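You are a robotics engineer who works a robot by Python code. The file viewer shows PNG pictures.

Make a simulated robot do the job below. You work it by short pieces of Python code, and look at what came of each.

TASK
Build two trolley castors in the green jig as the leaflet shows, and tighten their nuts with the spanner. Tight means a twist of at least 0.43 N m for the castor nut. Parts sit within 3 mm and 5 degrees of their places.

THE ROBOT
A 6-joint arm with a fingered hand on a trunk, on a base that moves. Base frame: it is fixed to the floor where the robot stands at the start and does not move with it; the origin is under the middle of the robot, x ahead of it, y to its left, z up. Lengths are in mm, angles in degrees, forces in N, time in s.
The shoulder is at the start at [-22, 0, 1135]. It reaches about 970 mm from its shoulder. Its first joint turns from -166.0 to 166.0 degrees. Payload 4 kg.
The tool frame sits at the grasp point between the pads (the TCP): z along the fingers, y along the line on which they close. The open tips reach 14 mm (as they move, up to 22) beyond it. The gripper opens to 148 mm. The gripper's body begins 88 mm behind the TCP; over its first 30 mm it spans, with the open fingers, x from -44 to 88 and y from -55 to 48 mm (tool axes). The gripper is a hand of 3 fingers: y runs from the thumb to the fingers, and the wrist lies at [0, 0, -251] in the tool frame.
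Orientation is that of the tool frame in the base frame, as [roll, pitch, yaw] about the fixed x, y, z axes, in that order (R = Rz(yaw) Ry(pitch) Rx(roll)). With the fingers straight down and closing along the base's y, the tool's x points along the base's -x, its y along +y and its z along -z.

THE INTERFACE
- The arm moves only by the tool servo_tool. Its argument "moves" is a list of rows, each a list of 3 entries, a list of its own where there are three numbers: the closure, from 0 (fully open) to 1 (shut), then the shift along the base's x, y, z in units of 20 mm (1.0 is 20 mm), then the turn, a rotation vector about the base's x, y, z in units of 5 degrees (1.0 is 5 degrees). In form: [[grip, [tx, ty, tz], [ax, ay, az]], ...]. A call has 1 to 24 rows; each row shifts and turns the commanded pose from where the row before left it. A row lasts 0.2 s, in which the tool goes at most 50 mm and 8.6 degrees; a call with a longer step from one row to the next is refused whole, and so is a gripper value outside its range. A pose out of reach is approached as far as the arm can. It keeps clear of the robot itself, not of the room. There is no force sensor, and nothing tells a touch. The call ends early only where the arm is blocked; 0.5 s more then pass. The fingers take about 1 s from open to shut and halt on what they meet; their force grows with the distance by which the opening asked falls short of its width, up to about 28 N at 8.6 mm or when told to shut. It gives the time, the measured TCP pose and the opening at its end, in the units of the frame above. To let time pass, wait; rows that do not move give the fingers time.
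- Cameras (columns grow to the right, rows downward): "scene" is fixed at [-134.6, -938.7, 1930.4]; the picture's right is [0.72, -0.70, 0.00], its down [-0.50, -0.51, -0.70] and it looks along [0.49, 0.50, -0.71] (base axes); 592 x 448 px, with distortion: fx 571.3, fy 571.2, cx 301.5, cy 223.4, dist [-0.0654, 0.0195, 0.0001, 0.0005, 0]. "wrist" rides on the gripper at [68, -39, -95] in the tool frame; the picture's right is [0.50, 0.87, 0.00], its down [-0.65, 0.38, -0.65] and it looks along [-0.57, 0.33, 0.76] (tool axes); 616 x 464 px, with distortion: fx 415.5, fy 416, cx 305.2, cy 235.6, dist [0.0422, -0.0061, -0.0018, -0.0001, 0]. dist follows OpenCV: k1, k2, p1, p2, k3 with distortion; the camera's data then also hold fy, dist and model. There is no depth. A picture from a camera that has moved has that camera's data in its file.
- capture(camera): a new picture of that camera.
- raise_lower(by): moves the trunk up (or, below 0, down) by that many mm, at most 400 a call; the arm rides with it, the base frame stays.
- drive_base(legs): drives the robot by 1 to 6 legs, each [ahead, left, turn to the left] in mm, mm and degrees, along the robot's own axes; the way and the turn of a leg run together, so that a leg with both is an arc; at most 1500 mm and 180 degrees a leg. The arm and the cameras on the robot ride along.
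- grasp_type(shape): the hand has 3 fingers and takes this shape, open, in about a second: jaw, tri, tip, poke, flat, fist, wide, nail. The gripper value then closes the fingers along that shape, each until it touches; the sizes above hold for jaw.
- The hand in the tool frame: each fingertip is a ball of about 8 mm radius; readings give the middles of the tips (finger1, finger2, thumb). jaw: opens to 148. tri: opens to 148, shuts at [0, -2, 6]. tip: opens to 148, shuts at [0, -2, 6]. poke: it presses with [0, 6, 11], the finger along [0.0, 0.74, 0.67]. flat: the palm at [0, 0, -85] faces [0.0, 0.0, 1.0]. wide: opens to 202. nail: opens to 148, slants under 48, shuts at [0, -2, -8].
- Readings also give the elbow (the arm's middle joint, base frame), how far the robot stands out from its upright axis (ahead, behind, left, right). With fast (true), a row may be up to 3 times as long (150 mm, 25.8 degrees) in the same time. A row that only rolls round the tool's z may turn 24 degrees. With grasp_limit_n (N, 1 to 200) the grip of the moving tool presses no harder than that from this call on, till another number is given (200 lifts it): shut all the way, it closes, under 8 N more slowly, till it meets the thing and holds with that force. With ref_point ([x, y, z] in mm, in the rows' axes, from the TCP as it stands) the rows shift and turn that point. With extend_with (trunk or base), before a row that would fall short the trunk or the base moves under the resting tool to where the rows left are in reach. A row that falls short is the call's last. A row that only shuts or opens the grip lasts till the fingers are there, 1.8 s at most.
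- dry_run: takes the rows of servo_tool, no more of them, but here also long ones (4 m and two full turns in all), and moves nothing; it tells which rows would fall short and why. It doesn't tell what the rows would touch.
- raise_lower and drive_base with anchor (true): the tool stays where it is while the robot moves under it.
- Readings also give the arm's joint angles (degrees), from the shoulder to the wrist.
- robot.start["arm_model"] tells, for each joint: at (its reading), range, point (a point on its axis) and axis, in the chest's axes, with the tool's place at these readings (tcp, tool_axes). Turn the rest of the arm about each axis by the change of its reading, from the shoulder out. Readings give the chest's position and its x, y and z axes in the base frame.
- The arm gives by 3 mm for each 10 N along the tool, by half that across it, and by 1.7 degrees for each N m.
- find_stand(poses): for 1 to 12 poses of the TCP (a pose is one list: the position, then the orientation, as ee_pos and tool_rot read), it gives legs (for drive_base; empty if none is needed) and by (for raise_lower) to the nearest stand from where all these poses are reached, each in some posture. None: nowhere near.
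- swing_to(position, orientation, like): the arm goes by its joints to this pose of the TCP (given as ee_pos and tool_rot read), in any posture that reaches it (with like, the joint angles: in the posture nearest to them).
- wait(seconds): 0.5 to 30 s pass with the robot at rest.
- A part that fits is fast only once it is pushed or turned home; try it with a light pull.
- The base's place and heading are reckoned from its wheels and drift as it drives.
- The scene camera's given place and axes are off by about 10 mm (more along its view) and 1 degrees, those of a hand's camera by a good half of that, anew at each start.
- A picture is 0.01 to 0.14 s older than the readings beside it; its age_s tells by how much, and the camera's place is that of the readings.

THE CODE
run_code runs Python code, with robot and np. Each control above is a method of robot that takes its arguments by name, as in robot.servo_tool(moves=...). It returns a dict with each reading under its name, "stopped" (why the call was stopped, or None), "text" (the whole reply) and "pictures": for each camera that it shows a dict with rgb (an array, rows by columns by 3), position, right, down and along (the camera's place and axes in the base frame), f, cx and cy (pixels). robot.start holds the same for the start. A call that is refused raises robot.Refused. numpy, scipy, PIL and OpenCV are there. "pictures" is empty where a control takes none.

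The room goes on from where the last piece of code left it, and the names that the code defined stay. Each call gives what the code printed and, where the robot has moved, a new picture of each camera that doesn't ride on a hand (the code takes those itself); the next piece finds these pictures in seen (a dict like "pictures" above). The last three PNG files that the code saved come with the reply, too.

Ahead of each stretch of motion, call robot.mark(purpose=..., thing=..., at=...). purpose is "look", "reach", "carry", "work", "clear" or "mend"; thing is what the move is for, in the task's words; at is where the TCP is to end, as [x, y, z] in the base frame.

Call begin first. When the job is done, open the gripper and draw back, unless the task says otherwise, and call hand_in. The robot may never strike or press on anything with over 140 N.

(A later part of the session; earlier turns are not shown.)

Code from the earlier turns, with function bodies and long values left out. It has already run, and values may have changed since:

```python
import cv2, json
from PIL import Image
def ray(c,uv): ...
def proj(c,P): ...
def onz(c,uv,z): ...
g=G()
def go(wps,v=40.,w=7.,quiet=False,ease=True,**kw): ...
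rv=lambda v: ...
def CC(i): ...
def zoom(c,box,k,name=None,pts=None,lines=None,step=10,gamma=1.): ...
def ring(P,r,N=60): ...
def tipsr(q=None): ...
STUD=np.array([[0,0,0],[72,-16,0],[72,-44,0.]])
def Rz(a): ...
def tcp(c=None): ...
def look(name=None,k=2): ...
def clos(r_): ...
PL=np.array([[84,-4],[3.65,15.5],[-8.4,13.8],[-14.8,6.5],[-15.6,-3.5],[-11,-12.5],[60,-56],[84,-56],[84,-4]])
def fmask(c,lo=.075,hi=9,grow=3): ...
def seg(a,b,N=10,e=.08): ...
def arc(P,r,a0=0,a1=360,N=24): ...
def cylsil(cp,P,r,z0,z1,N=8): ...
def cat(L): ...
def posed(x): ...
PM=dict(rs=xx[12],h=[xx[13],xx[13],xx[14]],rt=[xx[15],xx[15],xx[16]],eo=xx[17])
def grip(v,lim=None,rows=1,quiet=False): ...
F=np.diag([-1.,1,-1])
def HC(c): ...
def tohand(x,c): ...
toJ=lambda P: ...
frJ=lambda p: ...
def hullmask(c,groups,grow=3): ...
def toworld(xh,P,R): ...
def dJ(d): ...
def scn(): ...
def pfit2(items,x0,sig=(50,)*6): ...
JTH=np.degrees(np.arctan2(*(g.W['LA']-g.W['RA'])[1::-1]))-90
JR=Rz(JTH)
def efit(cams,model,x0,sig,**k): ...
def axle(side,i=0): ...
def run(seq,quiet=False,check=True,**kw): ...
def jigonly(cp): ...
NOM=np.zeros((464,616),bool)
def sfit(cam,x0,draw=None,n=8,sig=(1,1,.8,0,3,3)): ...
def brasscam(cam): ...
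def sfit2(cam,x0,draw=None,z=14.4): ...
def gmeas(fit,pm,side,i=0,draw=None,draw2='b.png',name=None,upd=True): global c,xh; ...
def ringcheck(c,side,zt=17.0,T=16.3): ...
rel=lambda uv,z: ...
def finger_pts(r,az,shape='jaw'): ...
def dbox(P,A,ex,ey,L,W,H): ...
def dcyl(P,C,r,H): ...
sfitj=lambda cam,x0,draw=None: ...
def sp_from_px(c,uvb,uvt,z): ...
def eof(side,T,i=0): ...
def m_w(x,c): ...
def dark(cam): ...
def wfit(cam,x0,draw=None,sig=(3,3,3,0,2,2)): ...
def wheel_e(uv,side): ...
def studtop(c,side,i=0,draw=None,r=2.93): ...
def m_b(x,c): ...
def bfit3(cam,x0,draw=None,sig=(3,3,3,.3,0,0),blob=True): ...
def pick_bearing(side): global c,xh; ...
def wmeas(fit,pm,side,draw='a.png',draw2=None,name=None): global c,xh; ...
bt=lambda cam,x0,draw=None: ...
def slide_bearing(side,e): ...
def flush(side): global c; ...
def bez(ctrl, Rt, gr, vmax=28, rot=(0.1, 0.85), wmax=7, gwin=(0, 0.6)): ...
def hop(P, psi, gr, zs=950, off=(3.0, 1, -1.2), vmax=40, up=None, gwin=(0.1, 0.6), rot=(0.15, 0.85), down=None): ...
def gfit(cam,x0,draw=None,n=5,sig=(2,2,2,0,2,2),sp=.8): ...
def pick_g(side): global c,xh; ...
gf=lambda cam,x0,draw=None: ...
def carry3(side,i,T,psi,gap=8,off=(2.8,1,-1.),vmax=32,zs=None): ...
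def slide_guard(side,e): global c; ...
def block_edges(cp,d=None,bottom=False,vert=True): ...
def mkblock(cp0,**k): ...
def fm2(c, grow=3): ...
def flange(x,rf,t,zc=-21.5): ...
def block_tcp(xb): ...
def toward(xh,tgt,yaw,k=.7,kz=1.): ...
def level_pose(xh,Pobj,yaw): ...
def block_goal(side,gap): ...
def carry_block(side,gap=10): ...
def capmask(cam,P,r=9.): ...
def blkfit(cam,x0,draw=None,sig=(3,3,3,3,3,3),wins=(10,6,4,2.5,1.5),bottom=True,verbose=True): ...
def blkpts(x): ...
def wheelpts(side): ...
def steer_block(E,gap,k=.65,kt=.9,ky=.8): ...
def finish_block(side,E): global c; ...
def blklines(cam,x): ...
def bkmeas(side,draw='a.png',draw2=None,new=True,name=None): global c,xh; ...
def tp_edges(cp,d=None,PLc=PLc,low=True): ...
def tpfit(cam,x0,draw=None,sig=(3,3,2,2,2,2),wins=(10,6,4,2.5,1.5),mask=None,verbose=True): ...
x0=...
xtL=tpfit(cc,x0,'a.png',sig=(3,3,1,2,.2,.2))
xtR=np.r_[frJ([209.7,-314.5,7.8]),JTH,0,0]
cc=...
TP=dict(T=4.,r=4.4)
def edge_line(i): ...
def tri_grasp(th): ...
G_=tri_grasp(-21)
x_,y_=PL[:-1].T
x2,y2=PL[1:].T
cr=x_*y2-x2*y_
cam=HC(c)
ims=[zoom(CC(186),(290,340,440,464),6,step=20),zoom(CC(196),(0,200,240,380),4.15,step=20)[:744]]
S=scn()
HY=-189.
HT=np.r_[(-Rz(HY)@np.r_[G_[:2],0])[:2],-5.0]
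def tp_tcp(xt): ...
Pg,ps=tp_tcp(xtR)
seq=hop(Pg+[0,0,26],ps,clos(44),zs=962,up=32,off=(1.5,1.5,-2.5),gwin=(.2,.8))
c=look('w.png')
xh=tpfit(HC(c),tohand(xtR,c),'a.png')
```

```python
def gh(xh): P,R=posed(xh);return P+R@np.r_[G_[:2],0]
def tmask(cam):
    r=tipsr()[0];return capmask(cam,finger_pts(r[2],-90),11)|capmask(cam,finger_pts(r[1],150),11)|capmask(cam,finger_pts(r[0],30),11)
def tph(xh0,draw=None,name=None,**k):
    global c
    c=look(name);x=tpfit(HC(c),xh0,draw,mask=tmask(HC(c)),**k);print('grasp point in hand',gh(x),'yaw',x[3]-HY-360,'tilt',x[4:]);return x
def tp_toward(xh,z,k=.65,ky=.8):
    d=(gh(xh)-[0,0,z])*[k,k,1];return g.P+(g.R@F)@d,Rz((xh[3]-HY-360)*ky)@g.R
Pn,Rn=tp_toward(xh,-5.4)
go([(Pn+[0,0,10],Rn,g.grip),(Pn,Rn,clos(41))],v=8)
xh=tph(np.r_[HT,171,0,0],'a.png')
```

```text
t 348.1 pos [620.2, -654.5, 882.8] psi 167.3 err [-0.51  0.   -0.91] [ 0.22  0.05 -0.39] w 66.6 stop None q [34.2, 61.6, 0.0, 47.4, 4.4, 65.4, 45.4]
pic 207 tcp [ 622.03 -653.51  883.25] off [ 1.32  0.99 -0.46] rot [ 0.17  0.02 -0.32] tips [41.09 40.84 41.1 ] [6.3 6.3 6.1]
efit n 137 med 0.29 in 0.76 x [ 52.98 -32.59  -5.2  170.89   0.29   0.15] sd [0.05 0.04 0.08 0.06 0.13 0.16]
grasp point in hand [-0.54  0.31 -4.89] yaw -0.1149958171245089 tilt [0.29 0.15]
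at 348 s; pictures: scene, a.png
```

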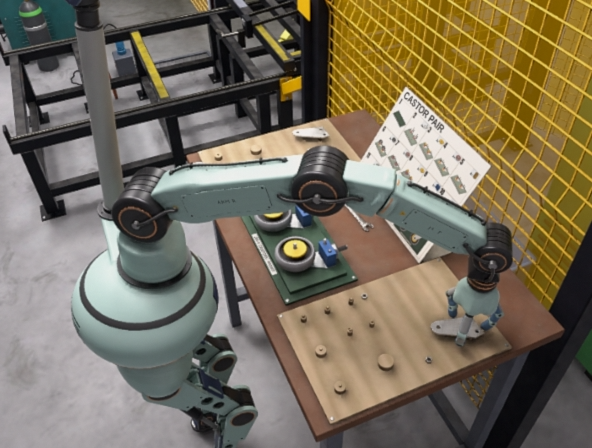

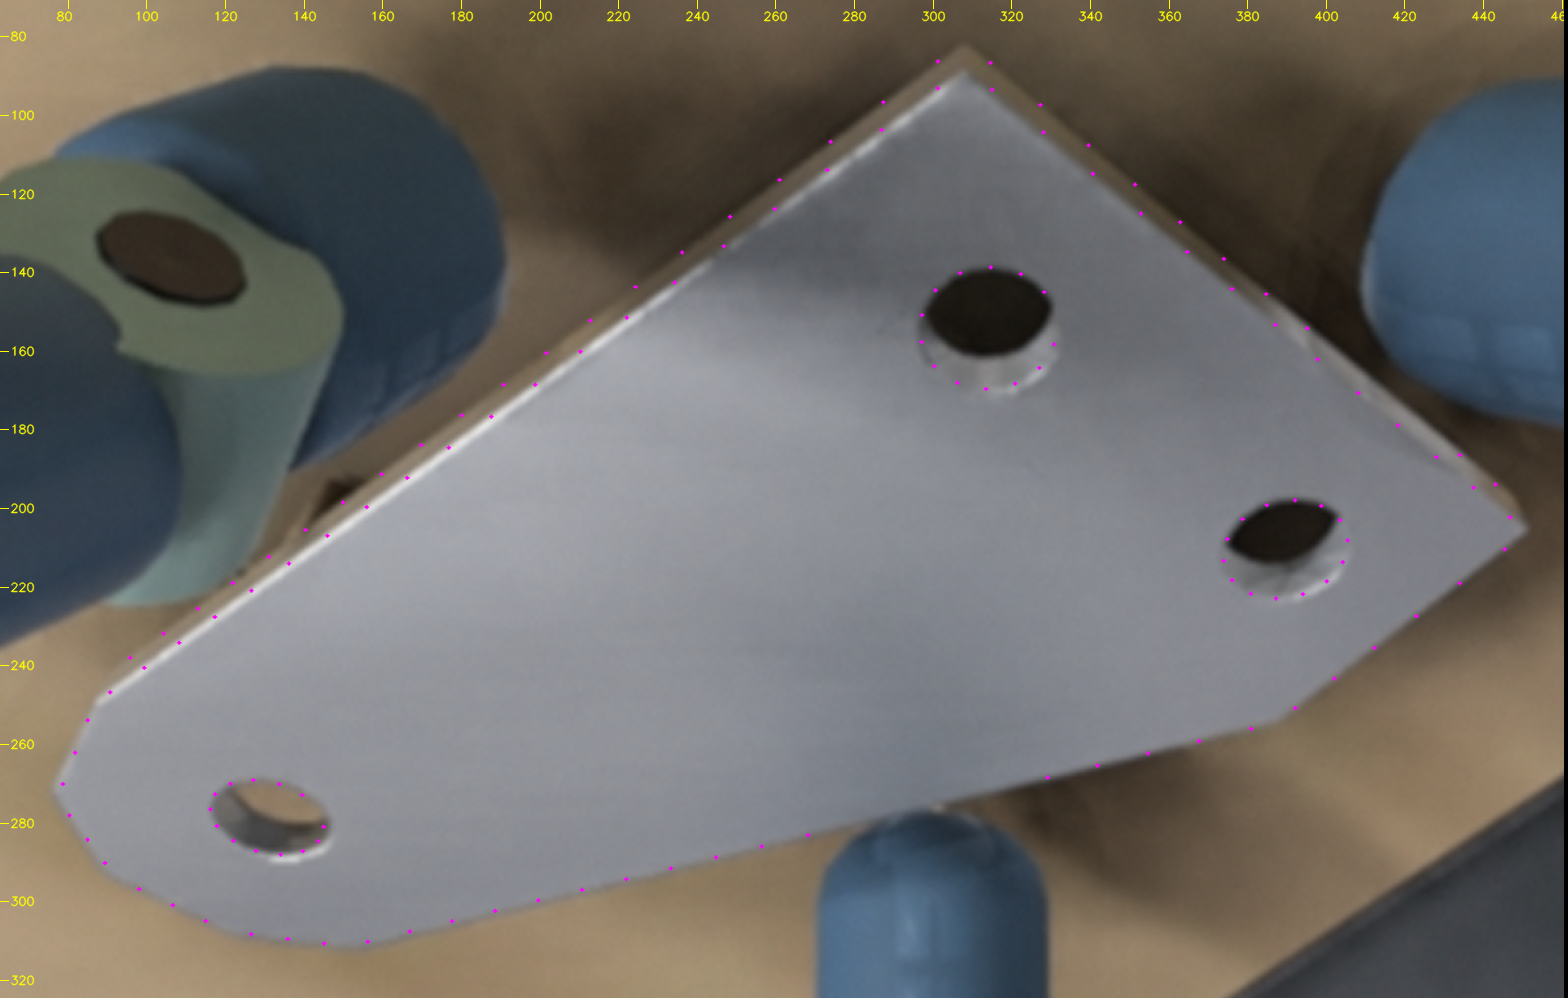

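```python
grip(clos(31),7)
xh=tph(xh,'a.png',sig=(3,3,2,3,4,4));print(g.last['fingertips'])
assert 33<tipsr()[0].mean()<37.5 and -6.5<gh(xh)[2]<-3 and np.hypot(*xh[4:])<3
robot.mark(purpose='carry',thing='top plate (right castor)',at=[float(v) for v in frJ([58,-24,78])])
go([(g.P+[0,0,7],g.R,g.grip)],v=3.5)
xh=tph(xh,'b.png',sig=(3,3,2,3,4,4));print(g.last['fingertips'])
```

```text
t 349.0 pos [620.0, -654.4, 882.9] psi 167.3 err [-0.71  0.1  -0.81] [ 0.22  0.05 -0.39] w 54.6 stop None q [34.2, 61.5, 0.0, 47.6, 4.4, 65.4, 45.4]
pic 208 tcp [ 621.82 -653.31  883.36] off [ 1.11  1.19 -0.35] rot [ 0.17  0.02 -0.31] tips [34.16 35.82 34.9 ] [6.2 5.7 6.4]
efit n 110 med 0.26 in 0.77 x [ 53.82 -33.04  -5.37 170.48   0.19   0.28] sd [0.06 0.05 0.08 0.06 0.12 0.14]
grasp point in hand [ 0.53  0.24 -5.01] yaw -0.521030284607491 tilt [0.19 0.28]
[[29.4, 17.4, 6.2], [-31.2, 17.6, 5.7], [0.2, -34.9, 6.4]]
t 350.1 pos [619.7, -652.5, 889.7] psi 167.3 err [-1.01  2.   -1.01] [ 0.22  0.05 -0.39] w 53.4 stop None q [34.2, 60.7, 0.0, 48.1, 4.4, 65.6, 45.4]
pic 209 tcp [ 620.75 -652.65  888.22] off [ 0.04  1.86 -2.49] rot [ 0.29 -0.05 -0.29] tips [31.88 34.56 32.7 ] [4.8 4.9 5.1]
efit n 108 med 0.24 in 0.78 x [ 54.21 -33.09  -6.27 169.99   0.71   1.27] sd [0.06 0.05 0.08 0.05 0.11 0.12]
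grasp point in hand [ 1.23  0.64 -4.67] yaw -1.014142053512387 tilt [0.71 1.27]
[[27.4, 16.3, 4.8], [-29.8, 17.5, 4.9], [0.4, -32.7, 5.1]]
at 350 s; pictures: scene, a.png, b.png
```

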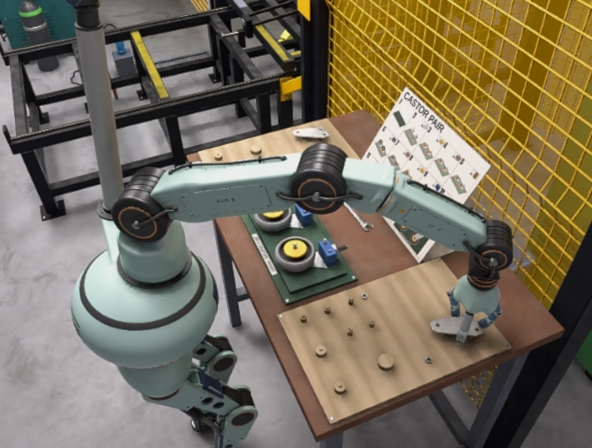

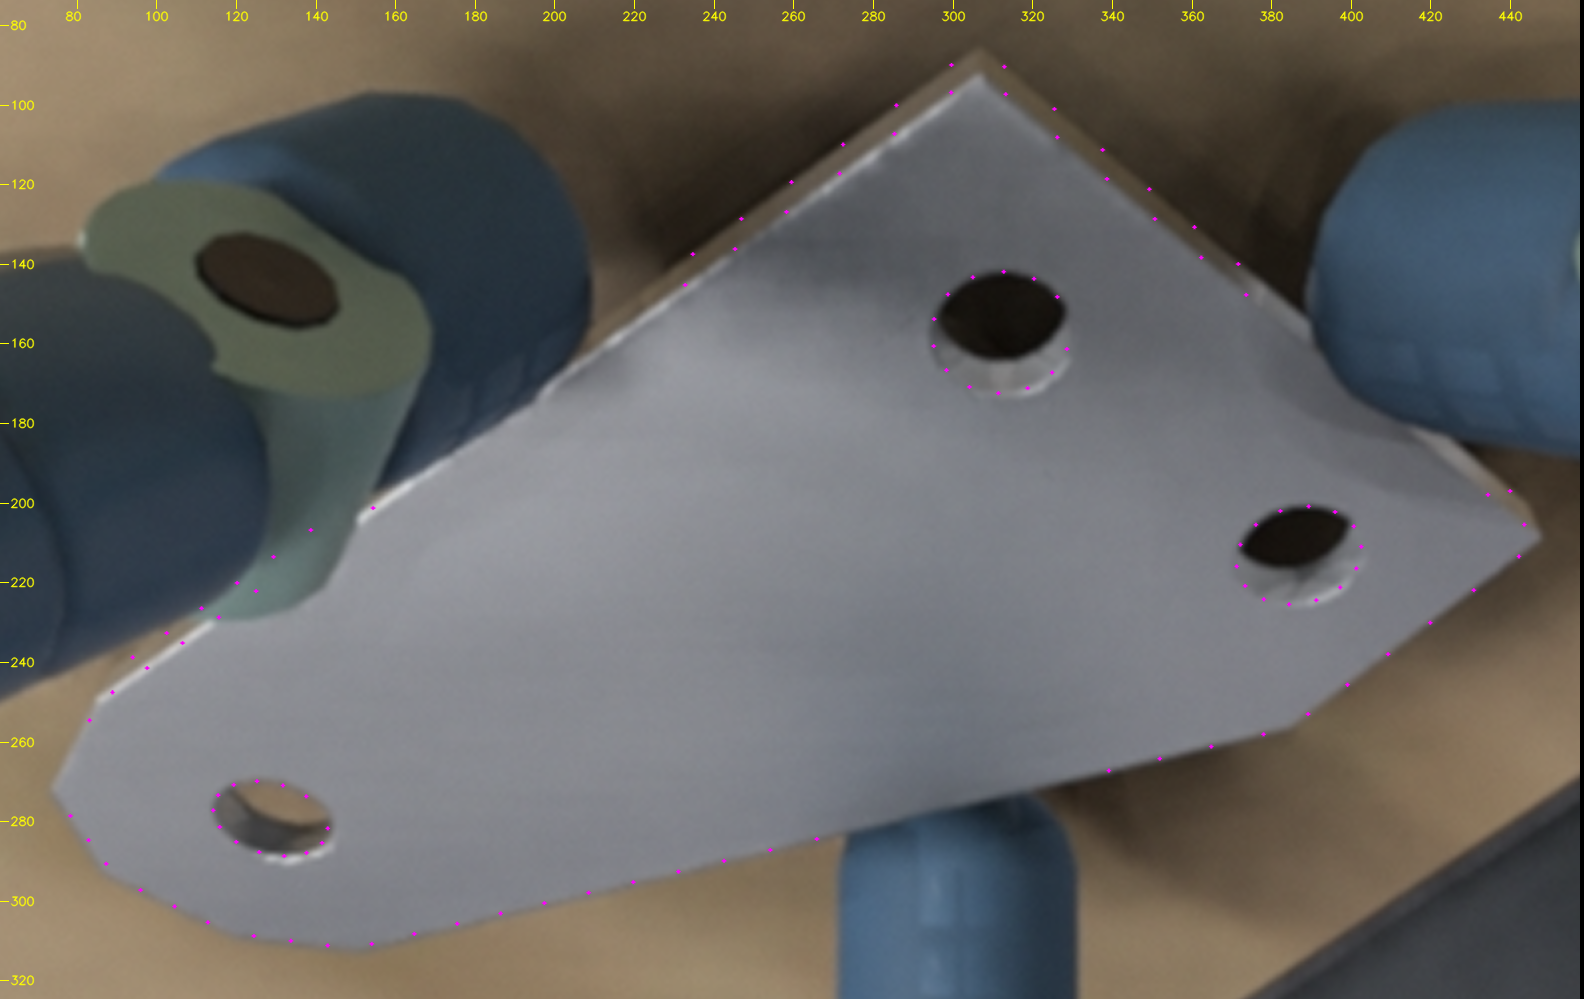

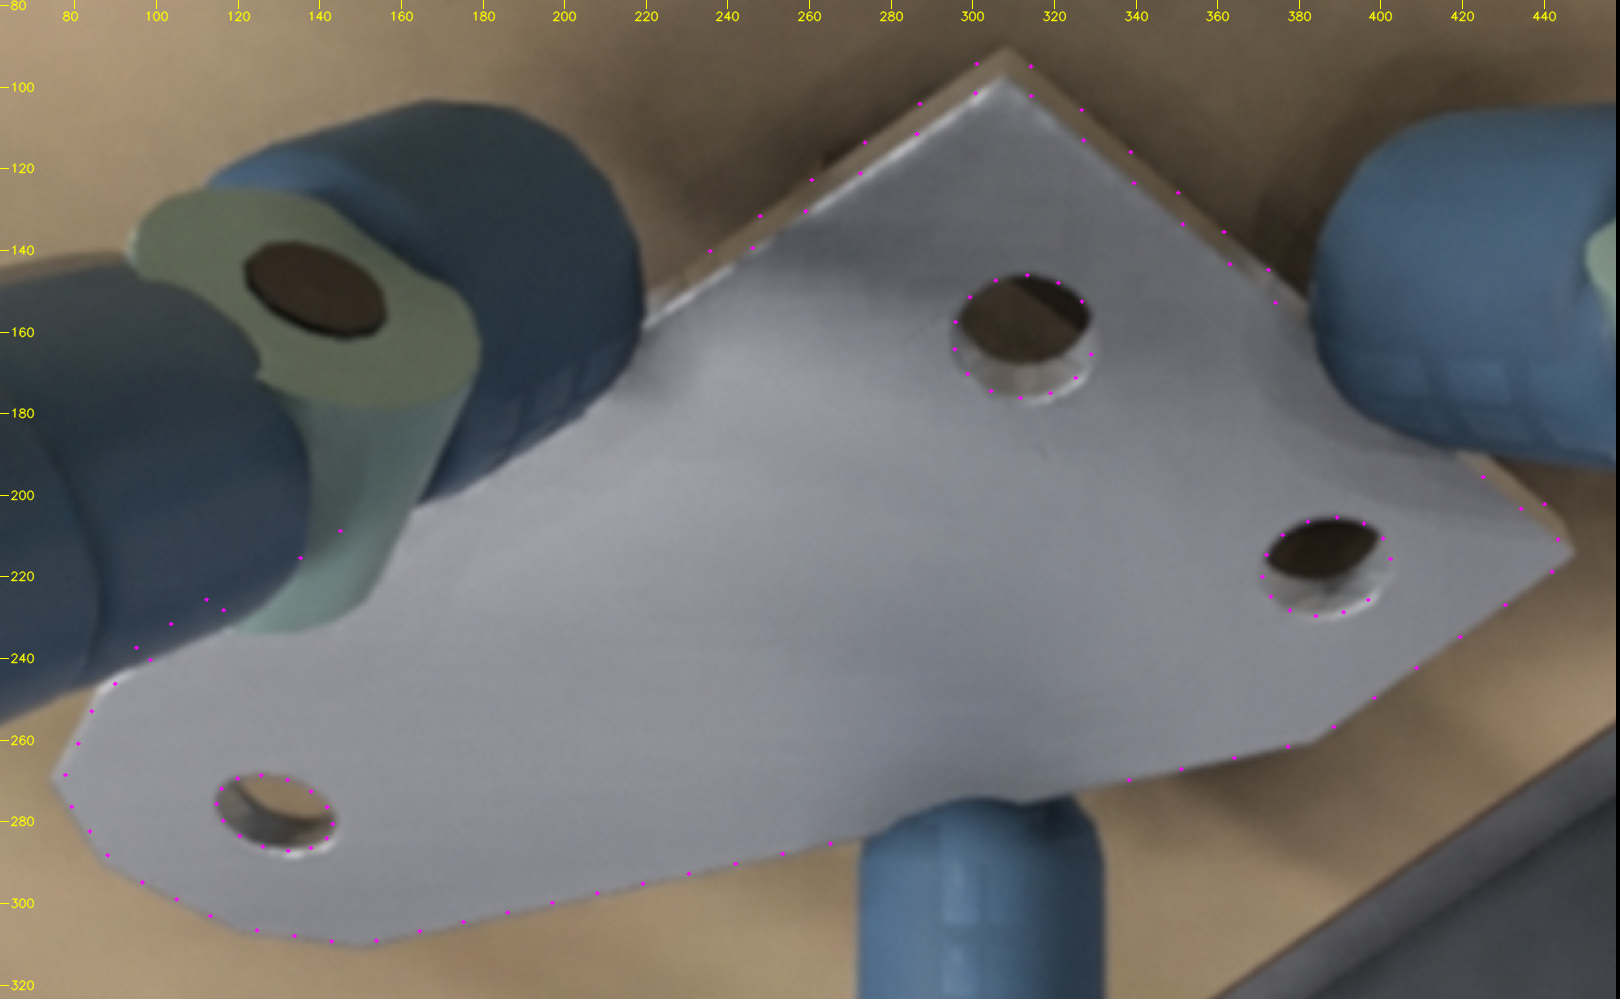

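```python
g.last=robot.wait(seconds=2)
xh=tph(xh,'b.png',sig=(3,3,2,3,4,4));print(g.last['fingertips'],g.last['width'])
```

```text
pic 210 tcp [ 620.63 -652.43  888.63] off [-0.08  2.07 -2.08] rot [ 0.29 -0.04 -0.29] tips [31.92 34.56 32.7 ] [4.5 4.9 5.1]
efit n 109 med 0.23 in 0.79 x [ 54.05 -33.43  -6.31 169.49   0.77   1.17] sd [0.05 0.05 0.07 0.05 0.1  0.12]
grasp point in hand [ 1.36  0.76 -4.78] yaw -1.5107977980853207 tilt [0.77 1.17]
[[27.2, 16.7, 4.5], [-29.8, 17.5, 4.9], [0.4, -32.7, 5.1]] 53.4
at 352 s; pictures: scene, b.png
```

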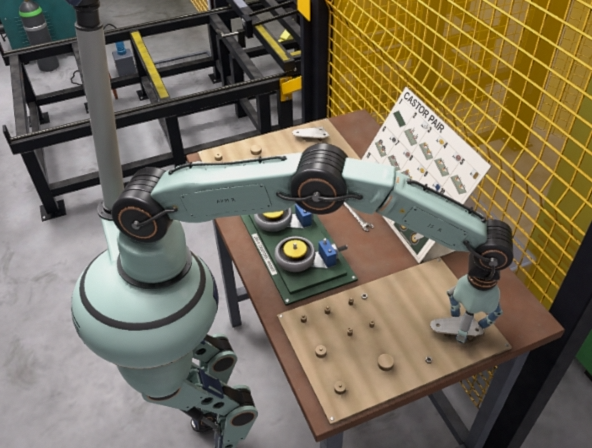

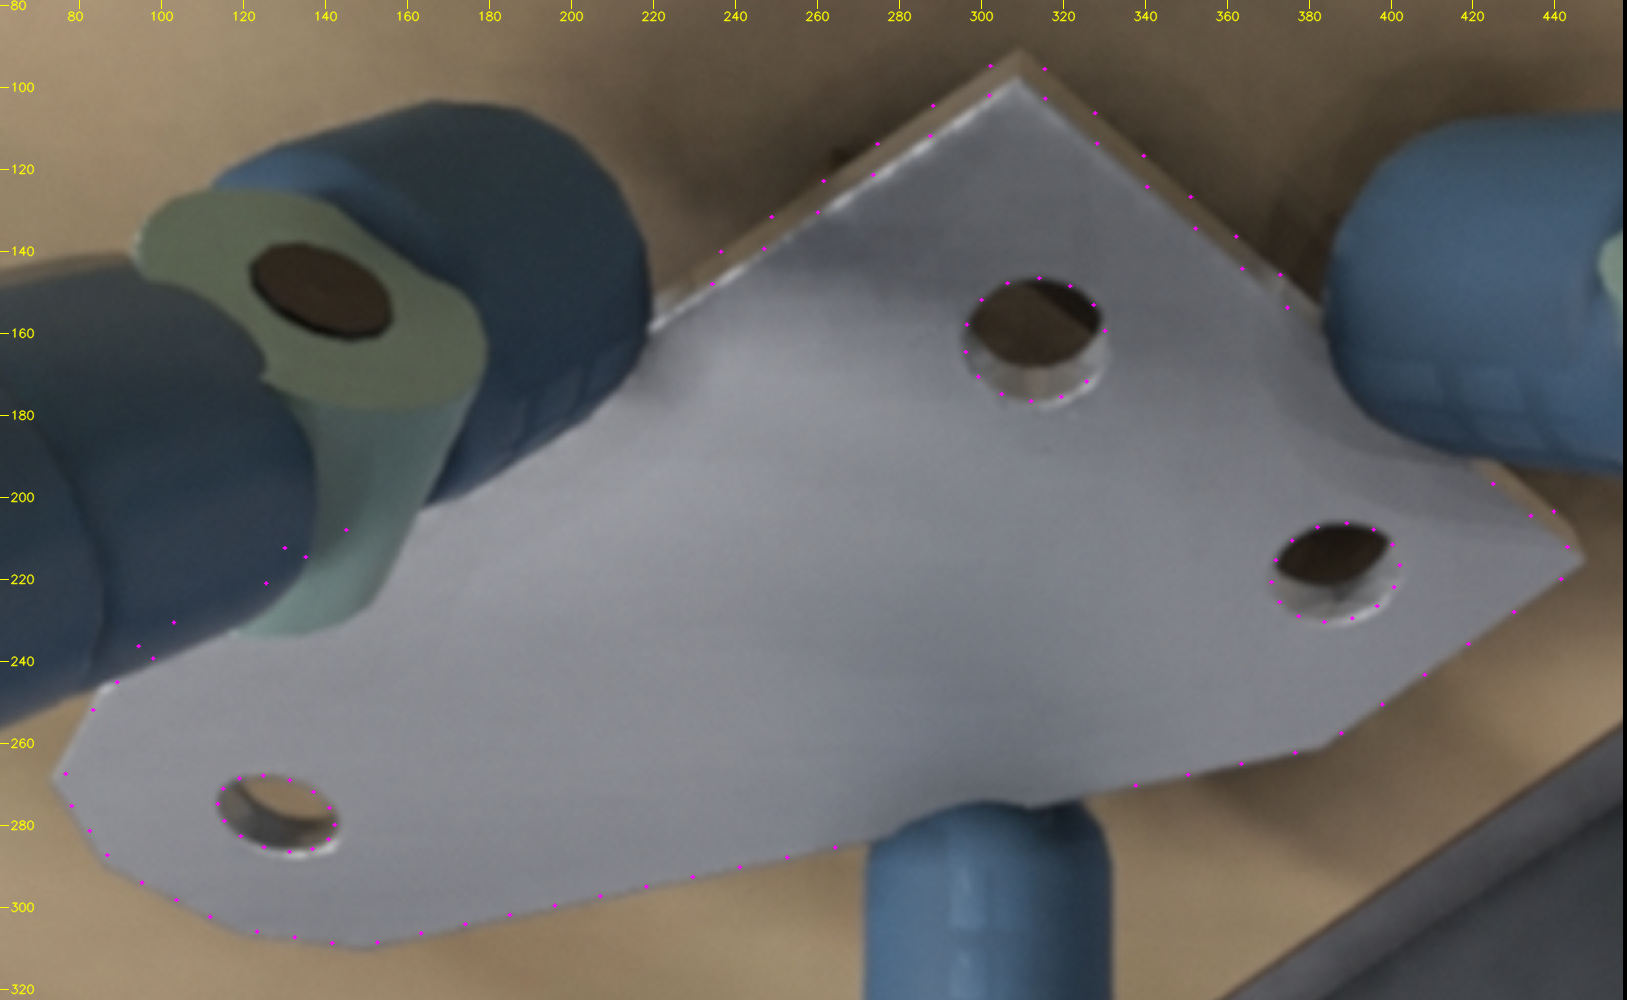

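```python
def tp_goal(side,gap): a=axle(side,0);return frJ(a+[0,0,gap+4]),JTH+g.plates[side][3]
def spin(xh,d):
    G0=gh(xh);x=np.array(xh);x[3]+=d;x[:3]+=G0-gh(x);return x
g.plates['R']=np.array([-.35,.45,4.3,-.1,0,0]);g.plates['L']=np.array([-.2,149.6,4.3,.45,0,0])
def carry_tp(side):
    Pt,Rt=level_pose(spin(xh,-1),*tp_goal(side,8));seq=hop(Pt,Rt,g.grip,zs=Pt[2]+9,off=(2.3,1.5,-1.3),vmax=32,up=18,down=8)
    for p,R_,gr in seq: print(toJ(p+g.off).round(0),end=' ')
    run(seq)
carry_tp('R');xh=tph(spin(xh,-1),'a.png','w.png',sig=(3,3,2,3,4,4));print(g.last['fingertips'],g.last['width'])
```

```text
[ 269. -338.   30.] [ 269. -338.   44.] [ 267. -334.   58.] [ 259. -322.   70.] [ 246. -302.   79.] [ 230. -280.   83.] [ 214. -256.   86.] [ 198. -231.   88.] [ 181. -206.   89.] [ 165. -181.   90.] [ 148. -156.   91.] [ 131. -131.   91.] [ 114. -105.   91.] [ 97. -80.  91.] [ 80. -55.  91.] [ 67. -35.  90.] [ 59. -23.  86.] [ 59. -23.  79.] t 356.1 pos [538.1, -283.6, 945.1] psi 169.5 err [-1.92  0.72 -3.37] [-0.28 -0.02 -0.5 ] w 52.9 stop None q [11.4, 12.8, 0.0, 129.3, 3.0, 32.2, 65.4]
pic 211 tcp [ 541.4  -284.08  947.79] off [ 1.38  0.23 -0.68] rot [-0.16 -0.12 -0.51] tips [32.95 34.56 32.7 ] [6.3 4.9 5.1]
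efit n 104 med 0.22 in 0.85 x [ 54.14 -33.34  -5.96 169.42   0.77   0.1 ] sd [0.06 0.06 0.08 0.06 0.11 0.12]
grasp point in hand [ 1.47  0.92 -5.4 ] yaw -1.5778624933610672 tilt [0.77 0.1 ]
[[28.1, 17.2, 6.3], [-29.8, 17.5, 4.9], [0.4, -32.7, 5.1]] 52.9
at 356 s; pictures: scene, w.png, a.png
```

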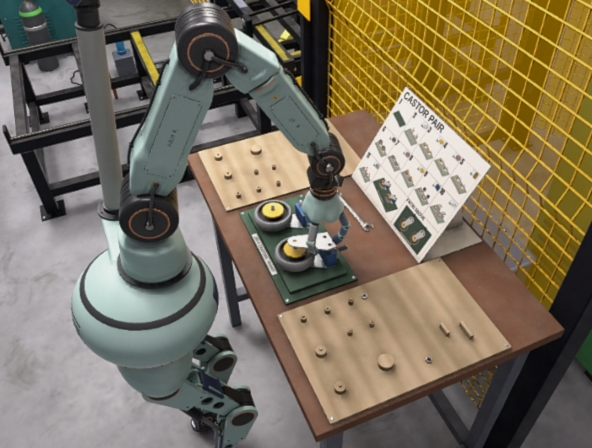

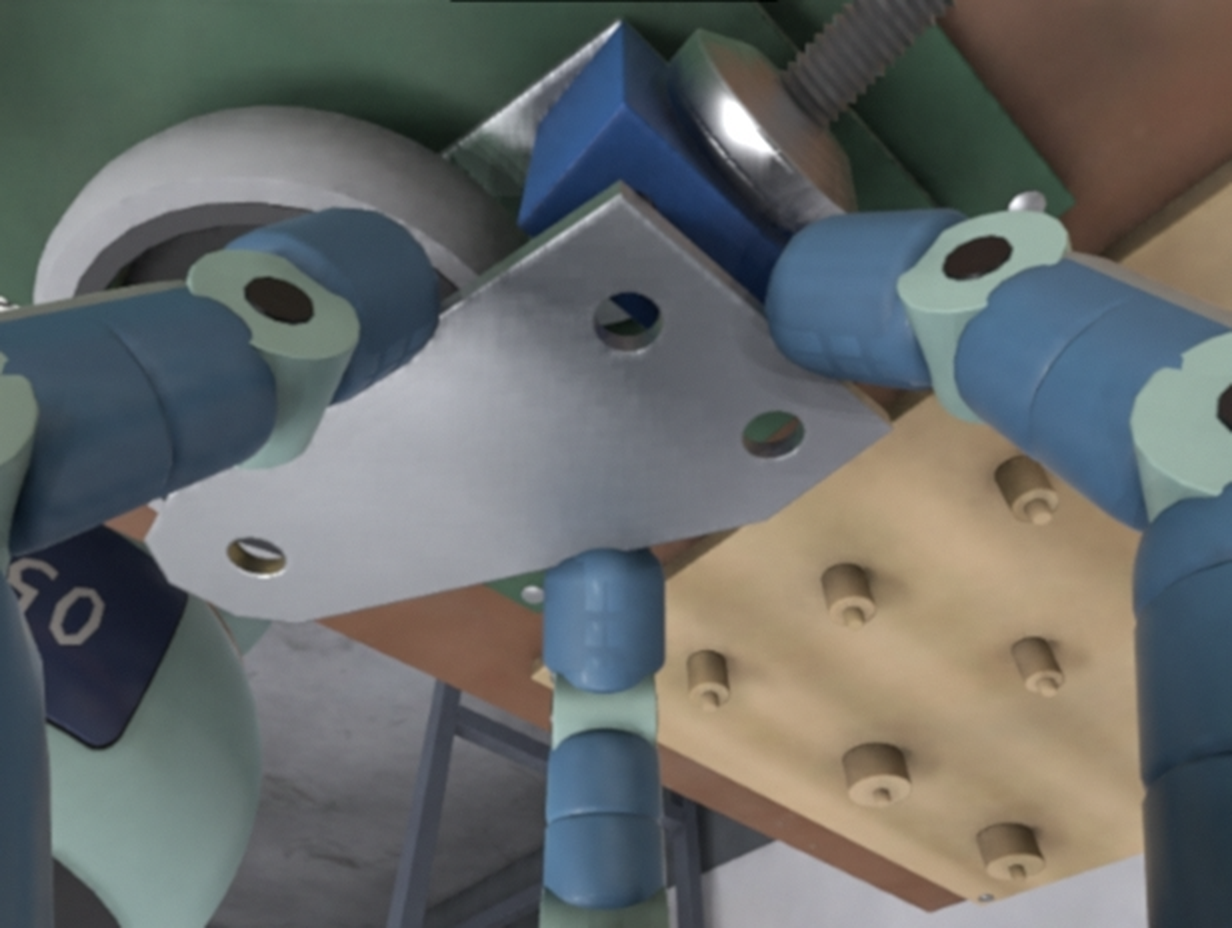

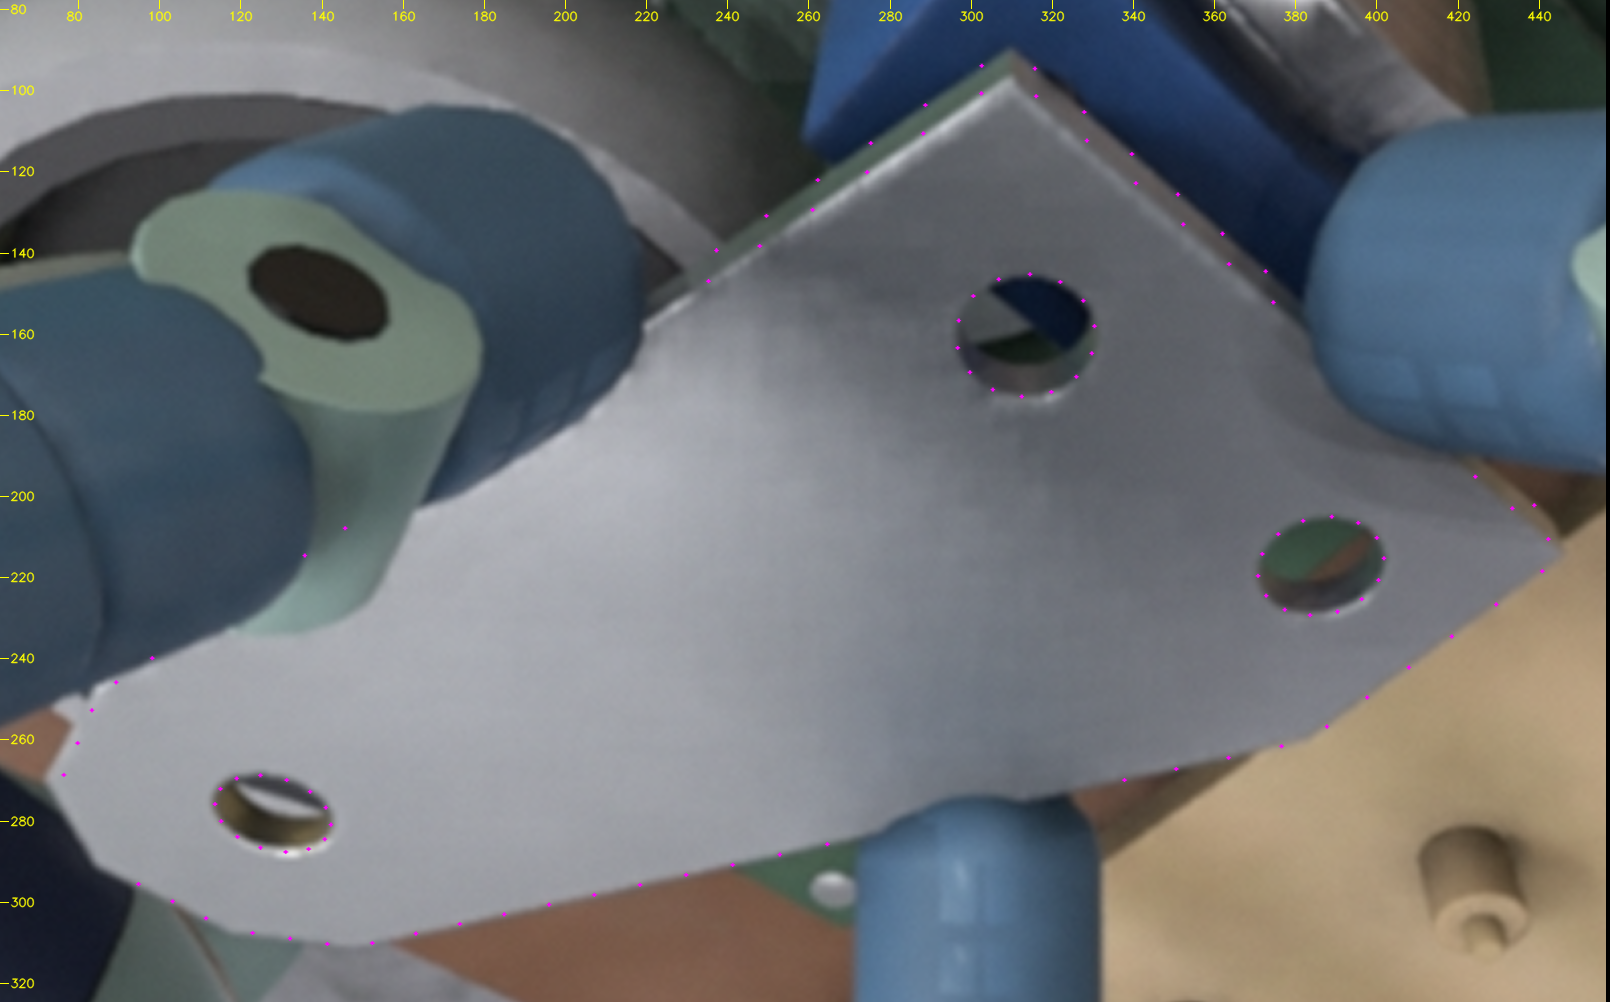

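```python
def stud_in_block(i,xb0):
    cam=HC(CC(i));xb=blkfit(cam,xb0,verbose=False);P,R=posed(xb)
    def m(x,c_):
        cp=R.T@(cam['position']-P);Lz=[]
        for j,(s,h,rt) in enumerate(((14,x[4],2.93),(-14,x[4]-10.1,2.26))):
            q=np.array([x[2*j],s+x[2*j+1],0]);Lz.append(arc(q+[0,0,h],rt,N=14))
            if j==0: Lz+=cylsil(cp,q,3.9,2,h-2,10)
        p,T=cat(Lz);return c_,P+p@R.T,T@R.T
    x=efit([cam],m,[0,0,0,0,14.3],[.5,.5,.5,.5,.3],wins=(4,2.5,1.5),masks=[NOM],draw='b.png');return x
sb={'R':stud_in_block(194,np.array([-0.49,-7.76,0.94,89.41,-2.2,-0.72])),'L':stud_in_block(205,np.array([0.17,-7.62,-1.74,89.96,-1.08,-0.55]))}
def tppts(x):
    P,R=posed(x);return P+np.vstack([np.c_[PL,np.full(9,z)] for z in(0,-4)])@R.T
def flpts():
    a=np.radians(np.arange(0,360,15));return np.vstack([np.c_[np.full(len(a),u),-30+19.3*np.cos(a),21.5+19.3*np.sin(a)] for u in(84,96)])
def castor_fit(c,side,mk,draw=None,d=(0,0),x0=None):
    xp=np.array(g.plates[side],float);x0=np.r_[frJ(xp[:3]),xp[3]+JTH,0,0] if x0 is None else x0;P,R=posed(x0);cp=R.T@(c['position']-P)
    B=np.array([72-d[0],-30-d[1],43]);pb,Tb=block_edges(cp-B,bottom=True);keep=np.arange(len(pb))>=32;pb=pb[keep]+B;Tb=Tb[keep]
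    mf=hullmask(c,[P+flpts()@R.T],1);uv=proj(c,P+pb@R.T).round().astype(int).clip(0,[615,463]);keep=~(mf[uv[:,1],uv[:,0]]&(pb[:,2]<42));pb,Tb=pb[keep],Tb[keep]
    p,T=cat([(pb,Tb),arc([0,0,35.4],41.6,N=90),seg([76,-2,0],[54,3.4,0],8,0)])
    def m(x,c_):
        P,R=posed(x);return c_,P+p@R.T,T@R.T
    return efit([c],m,x0,(2,2,1.2,.4,.25,.25),wins=(8,5,3,2,1.5),masks=[mk],draw=draw)
def tpmeas(side,new=True,draw='a.png',draw2=None,name=None):
    global xh,c
    if new: xh=tph(xh,draw2,name,sig=(3,3,2,3,4,4))
    cam=HC(c);mk=tmask(cam)|hullmask(cam,[tppts(xh)],3)
    xc=castor_fit(c,side,mk,draw,d=sb[side][:2]);Po,Ro=posed(xc);xw=toworld(xh,*tcp());P_,R_=posed(xw)
    E=np.array([(P_+R_@(STUD[i]-[0,0,4])-(Po+Ro@(STUD[i]+[0,0,PM['h'][i]])))@JR for i in range(3)])
    g.xw=xw;g.xc=xc;print('castor',toJ(xc[:3]),xc[3]-JTH,'holes - studs A',E[0],'L',E[1],'R',E[2],'yaw',xw[3]-xc[3],'tilt',xw[4:]-xc[4:]);return E
E=tpmeas('R',new=False)
```

```text
efit n 45 med 0.37 in 0.71 x [ 0.03 -0.78 -0.3   0.82 14.72] sd [0.1  0.15 0.12 0.2  0.23]
efit n 37 med 0.17 in 0.81 x [-0.33  0.62  0.05  0.47 14.29] sd [0.09 0.13 0.12 0.2  0.22]
efit n 55 med 0.23 in 0.82 x [ 497.05 -240.18  873.14  -22.17    0.22   -0.3 ] sd [0.12 0.11 0.41 0.07 0.11 0.11]
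castor [1.25 0.48 4.47] -0.7639235845175207 holes - studs A [-2.11 -1.85  8.59] L [-1.81 -0.49  7.42] R [-1.32 -0.55 17.86] yaw 1.085731720263201 tilt [-0.19  1.22]
at 356 s; pictures: b.png, a.png
```

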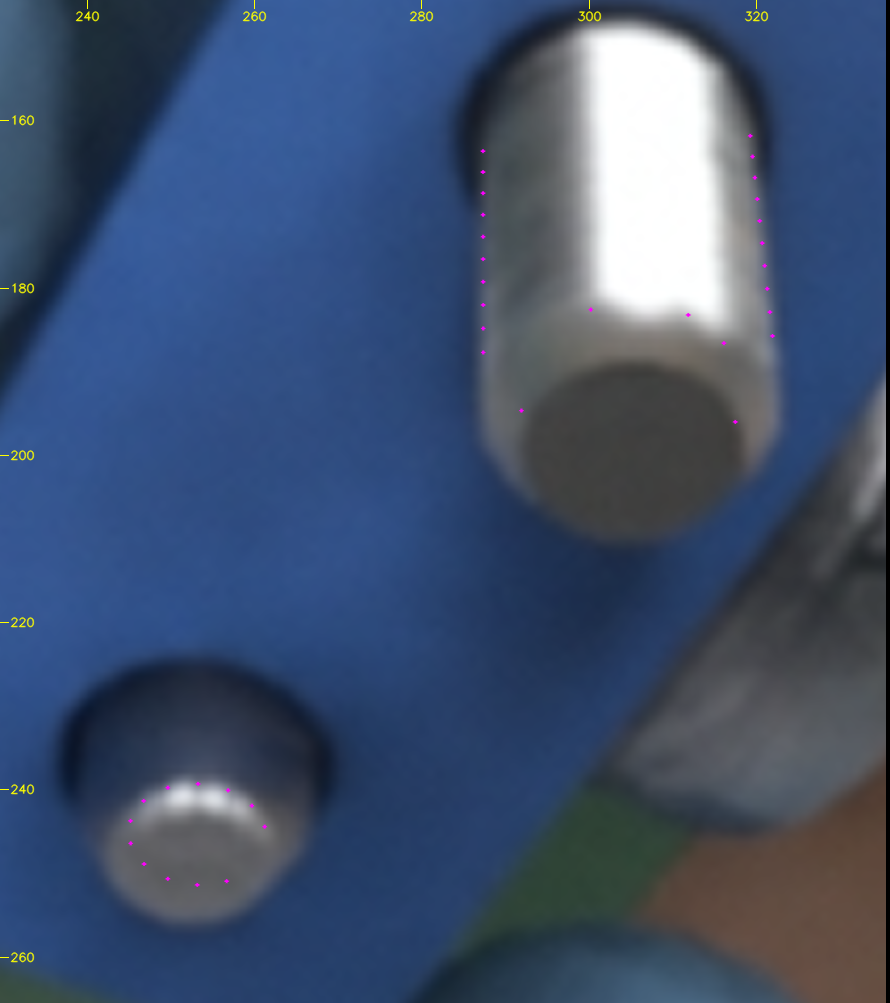

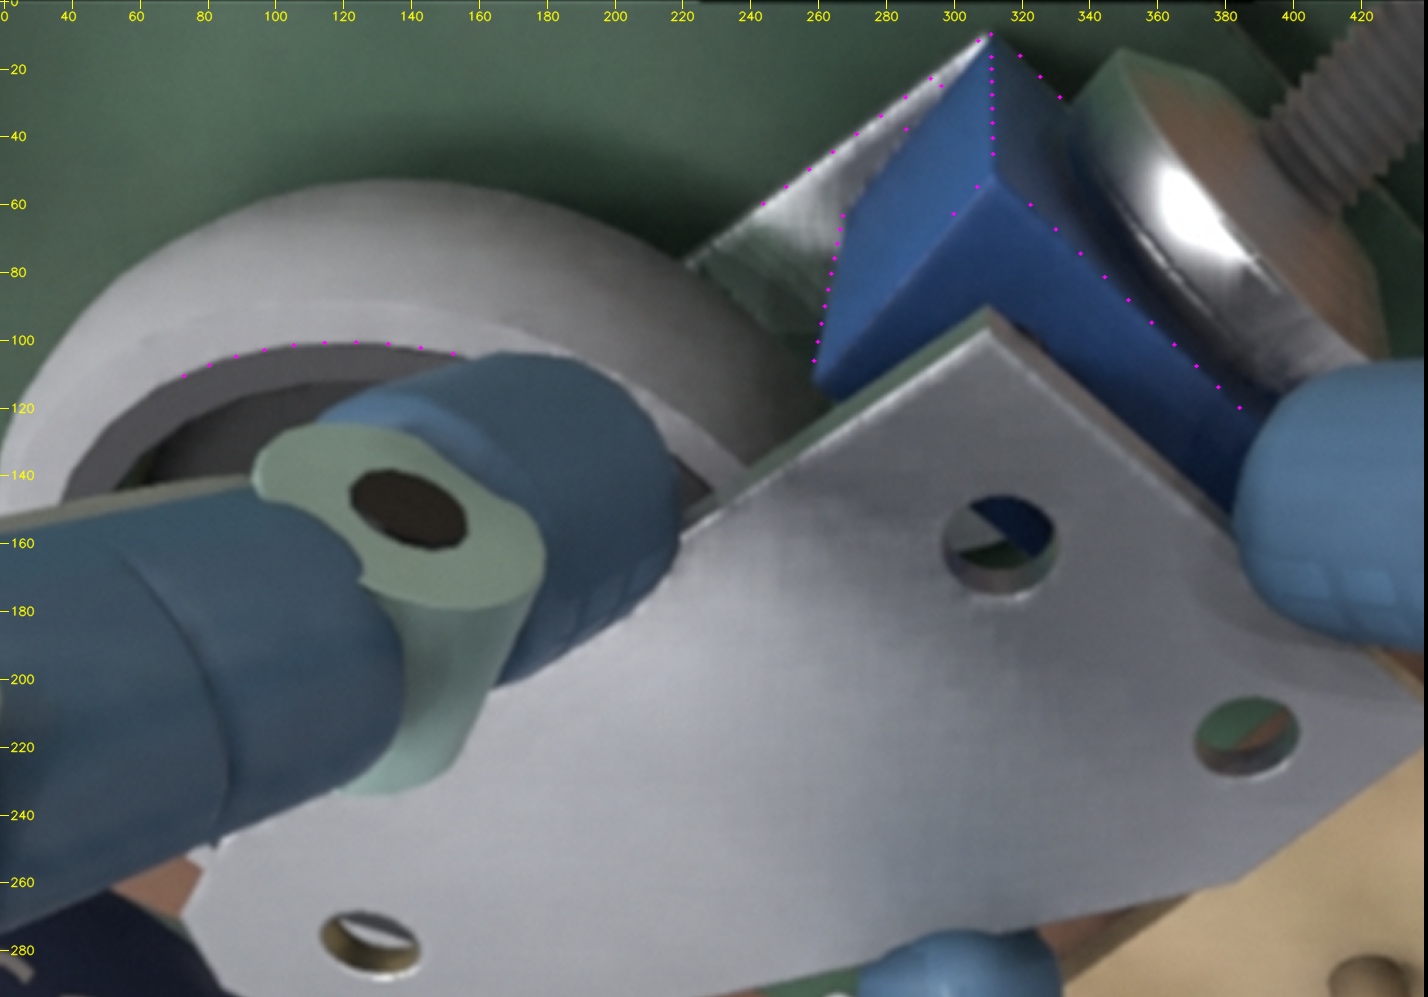

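```python
ims=[]
for i,xb0 in ((194,np.array([-0.49,-7.76,0.94,89.41,-2.2,-0.72])),(205,np.array([0.17,-7.62,-1.74,89.96,-1.08,-0.55]))):
    cam=HC(CC(i));xb=blkfit(cam,xb0,verbose=False);P,R=posed(xb)
    for uv,s in (((305.5,204),14),((251.5,253.5),-14)) if i==194 else (((305,199.7),14),((252.5,249.5),-14)):
        d=R.T@np.ravel(ray(cam,uv));o=R.T@(cam['position']-P)
        print(i,s,[(h,(o+d*(h-o[2])/d[2]-[0,s,0])[:2].round(2).tolist()) for h in ((14.4,15.4,16.4) if s>0 else (4.3,5.3,6.3))])
    ims.append(zoom(cam,(225,135,335,275),7,lines=[proj(cam,P+ring(q,r)@R.T) for q,r in [([0,14,0],4.5),([0,-14,0],4.5),([0,14,15.4],2.93),([0,-14,5.3],2.26)]]))
Image.fromarray(np.hstack(ims)).save('b.png')
```

```text
194 14 [(14.4, [0.01, -0.92]), (15.4, [-0.42, -0.3]), (16.4, [-0.86, 0.32])]
194 -14 [(4.3, [0.26, -0.69]), (5.3, [-0.13, 0.18]), (6.3, [-0.51, 1.06])]
205 14 [(14.4, [0.6, -0.91]), (15.4, [0.2, -0.3]), (16.4, [-0.2, 0.31])]
205 -14 [(4.3, [0.55, -0.94]), (5.3, [0.2, -0.08]), (6.3, [-0.15, 0.79])]
at 356 s; pictures: b.png
```

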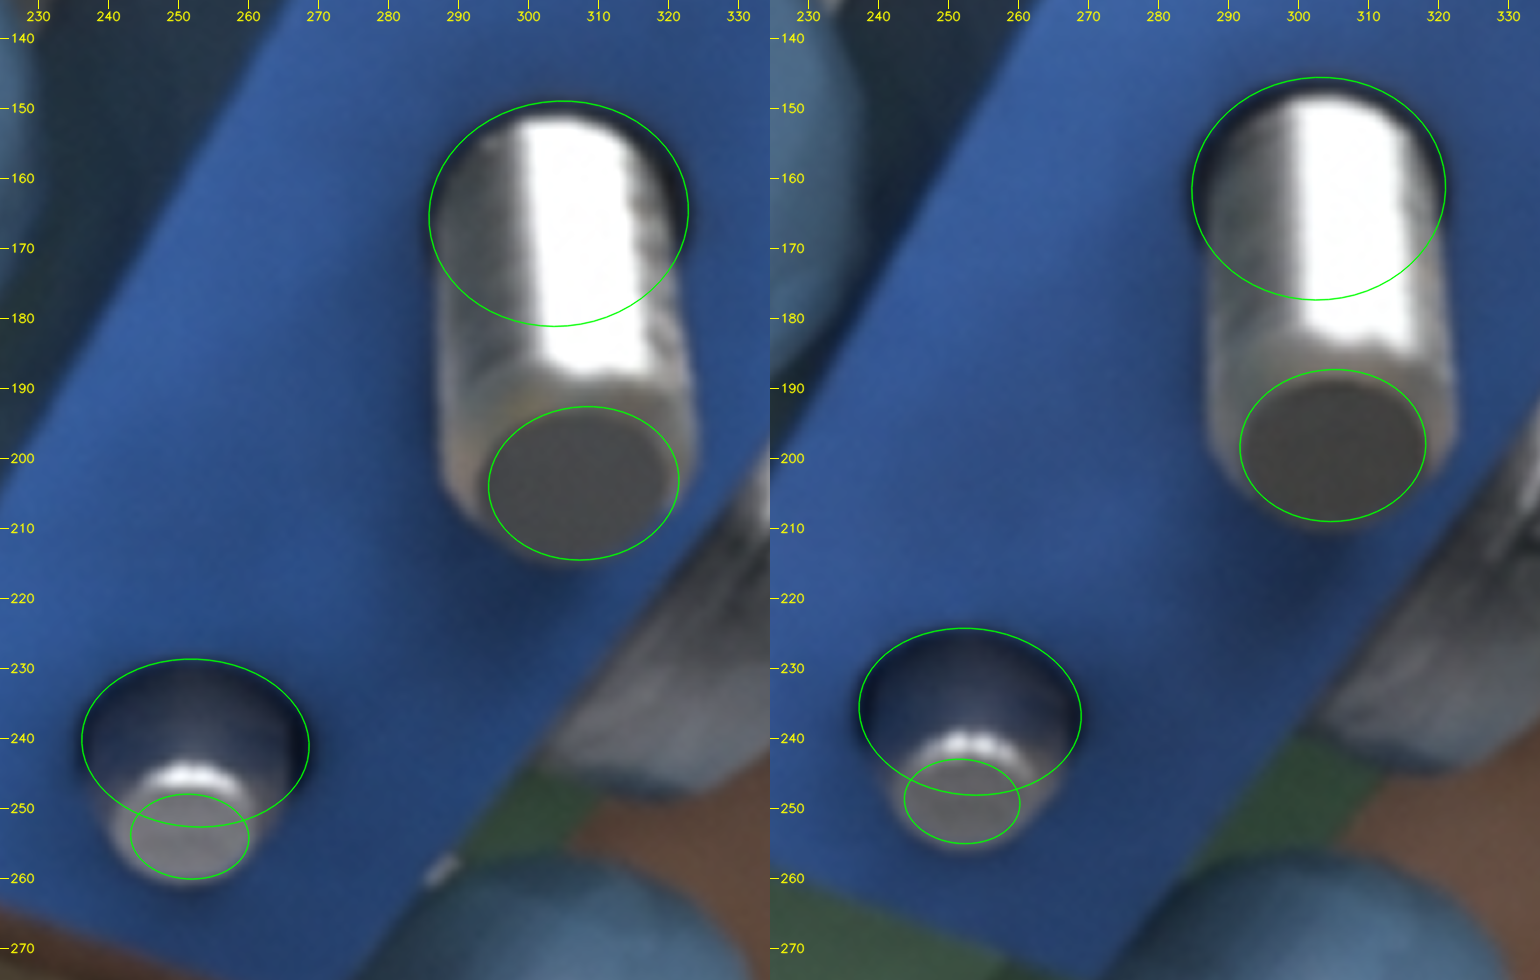

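```python
sb={'R':np.array([-.3,-.1]),'L':np.array([.2,-.1])};SH=[58.5,58.5,48.4]
def tpmeas(side,new=True,draw='a.png',draw2=None,name=None):
    global xh,c
    if new: xh=tph(xh,draw2,name,sig=(3,3,2,3,4,4))
    cam=HC(c);mk=capmask(cam,finger_pts(tipsr()[0][2],-90),9)|capmask(cam,finger_pts(tipsr()[0][1],150),9.5)|hullmask(cam,[tppts(xh)],3)
    xc=castor_fit(c,side,mk,draw,d=sb[side][:2]);Po,Ro=posed(xc);xw=toworld(xh,*tcp());P_,R_=posed(xw)
    E=np.array([(P_+R_@(STUD[i]-[0,0,4])-(Po+Ro@(STUD[i]+[0,0,SH[i]])))@JR for i in range(3)])
    g.xw=xw;g.xc=xc;print('castor',toJ(xc[:3]),xc[3]-JTH,'holes - studs A',E[0],'L',E[1],'R',E[2],'yaw',xw[3]-xc[3],'tilt',xw[4:]-xc[4:]);return E
E=tpmeas('R',new=False)
def steer_tp(E,gap,k=.65,kt=.8,ky=.8,yaw=None):
    P_,R_=posed(g.xw);Bm=P_+R_@[36,-8,-4];e=E[:2].mean(0);yaw=g.xw[3]-g.xc[3] if yaw is None else yaw
    D=rv(np.r_[-kt*(g.xw[4:]-g.xc[4:]*.5),-ky*yaw]);Pt=tcp()[0]
    return Bm+dJ([-e[0]*k,-e[1]*k,gap-e[2]])+D@(Pt-Bm)-g.off,D@g.R,g.grip
print(g.xw[3]-JTH)
```

```text
efit n 63 med 0.20 in 0.92 x [ 496.57 -240.11  873.01  -21.93   -0.23   -0.06] sd [0.1  0.09 0.29 0.06 0.1  0.1 ]
castor [0.77 0.37 4.34] -0.5237111994544605 holes - studs A [-1.69 -2.25  7.66] L [-1.46 -1.19  6.41] R [-1.07 -1.16 16.56] yaw 0.8455193352001409 tilt [0.26 0.99]
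0.32180813574568035
at 356 s; pictures: a.png
```

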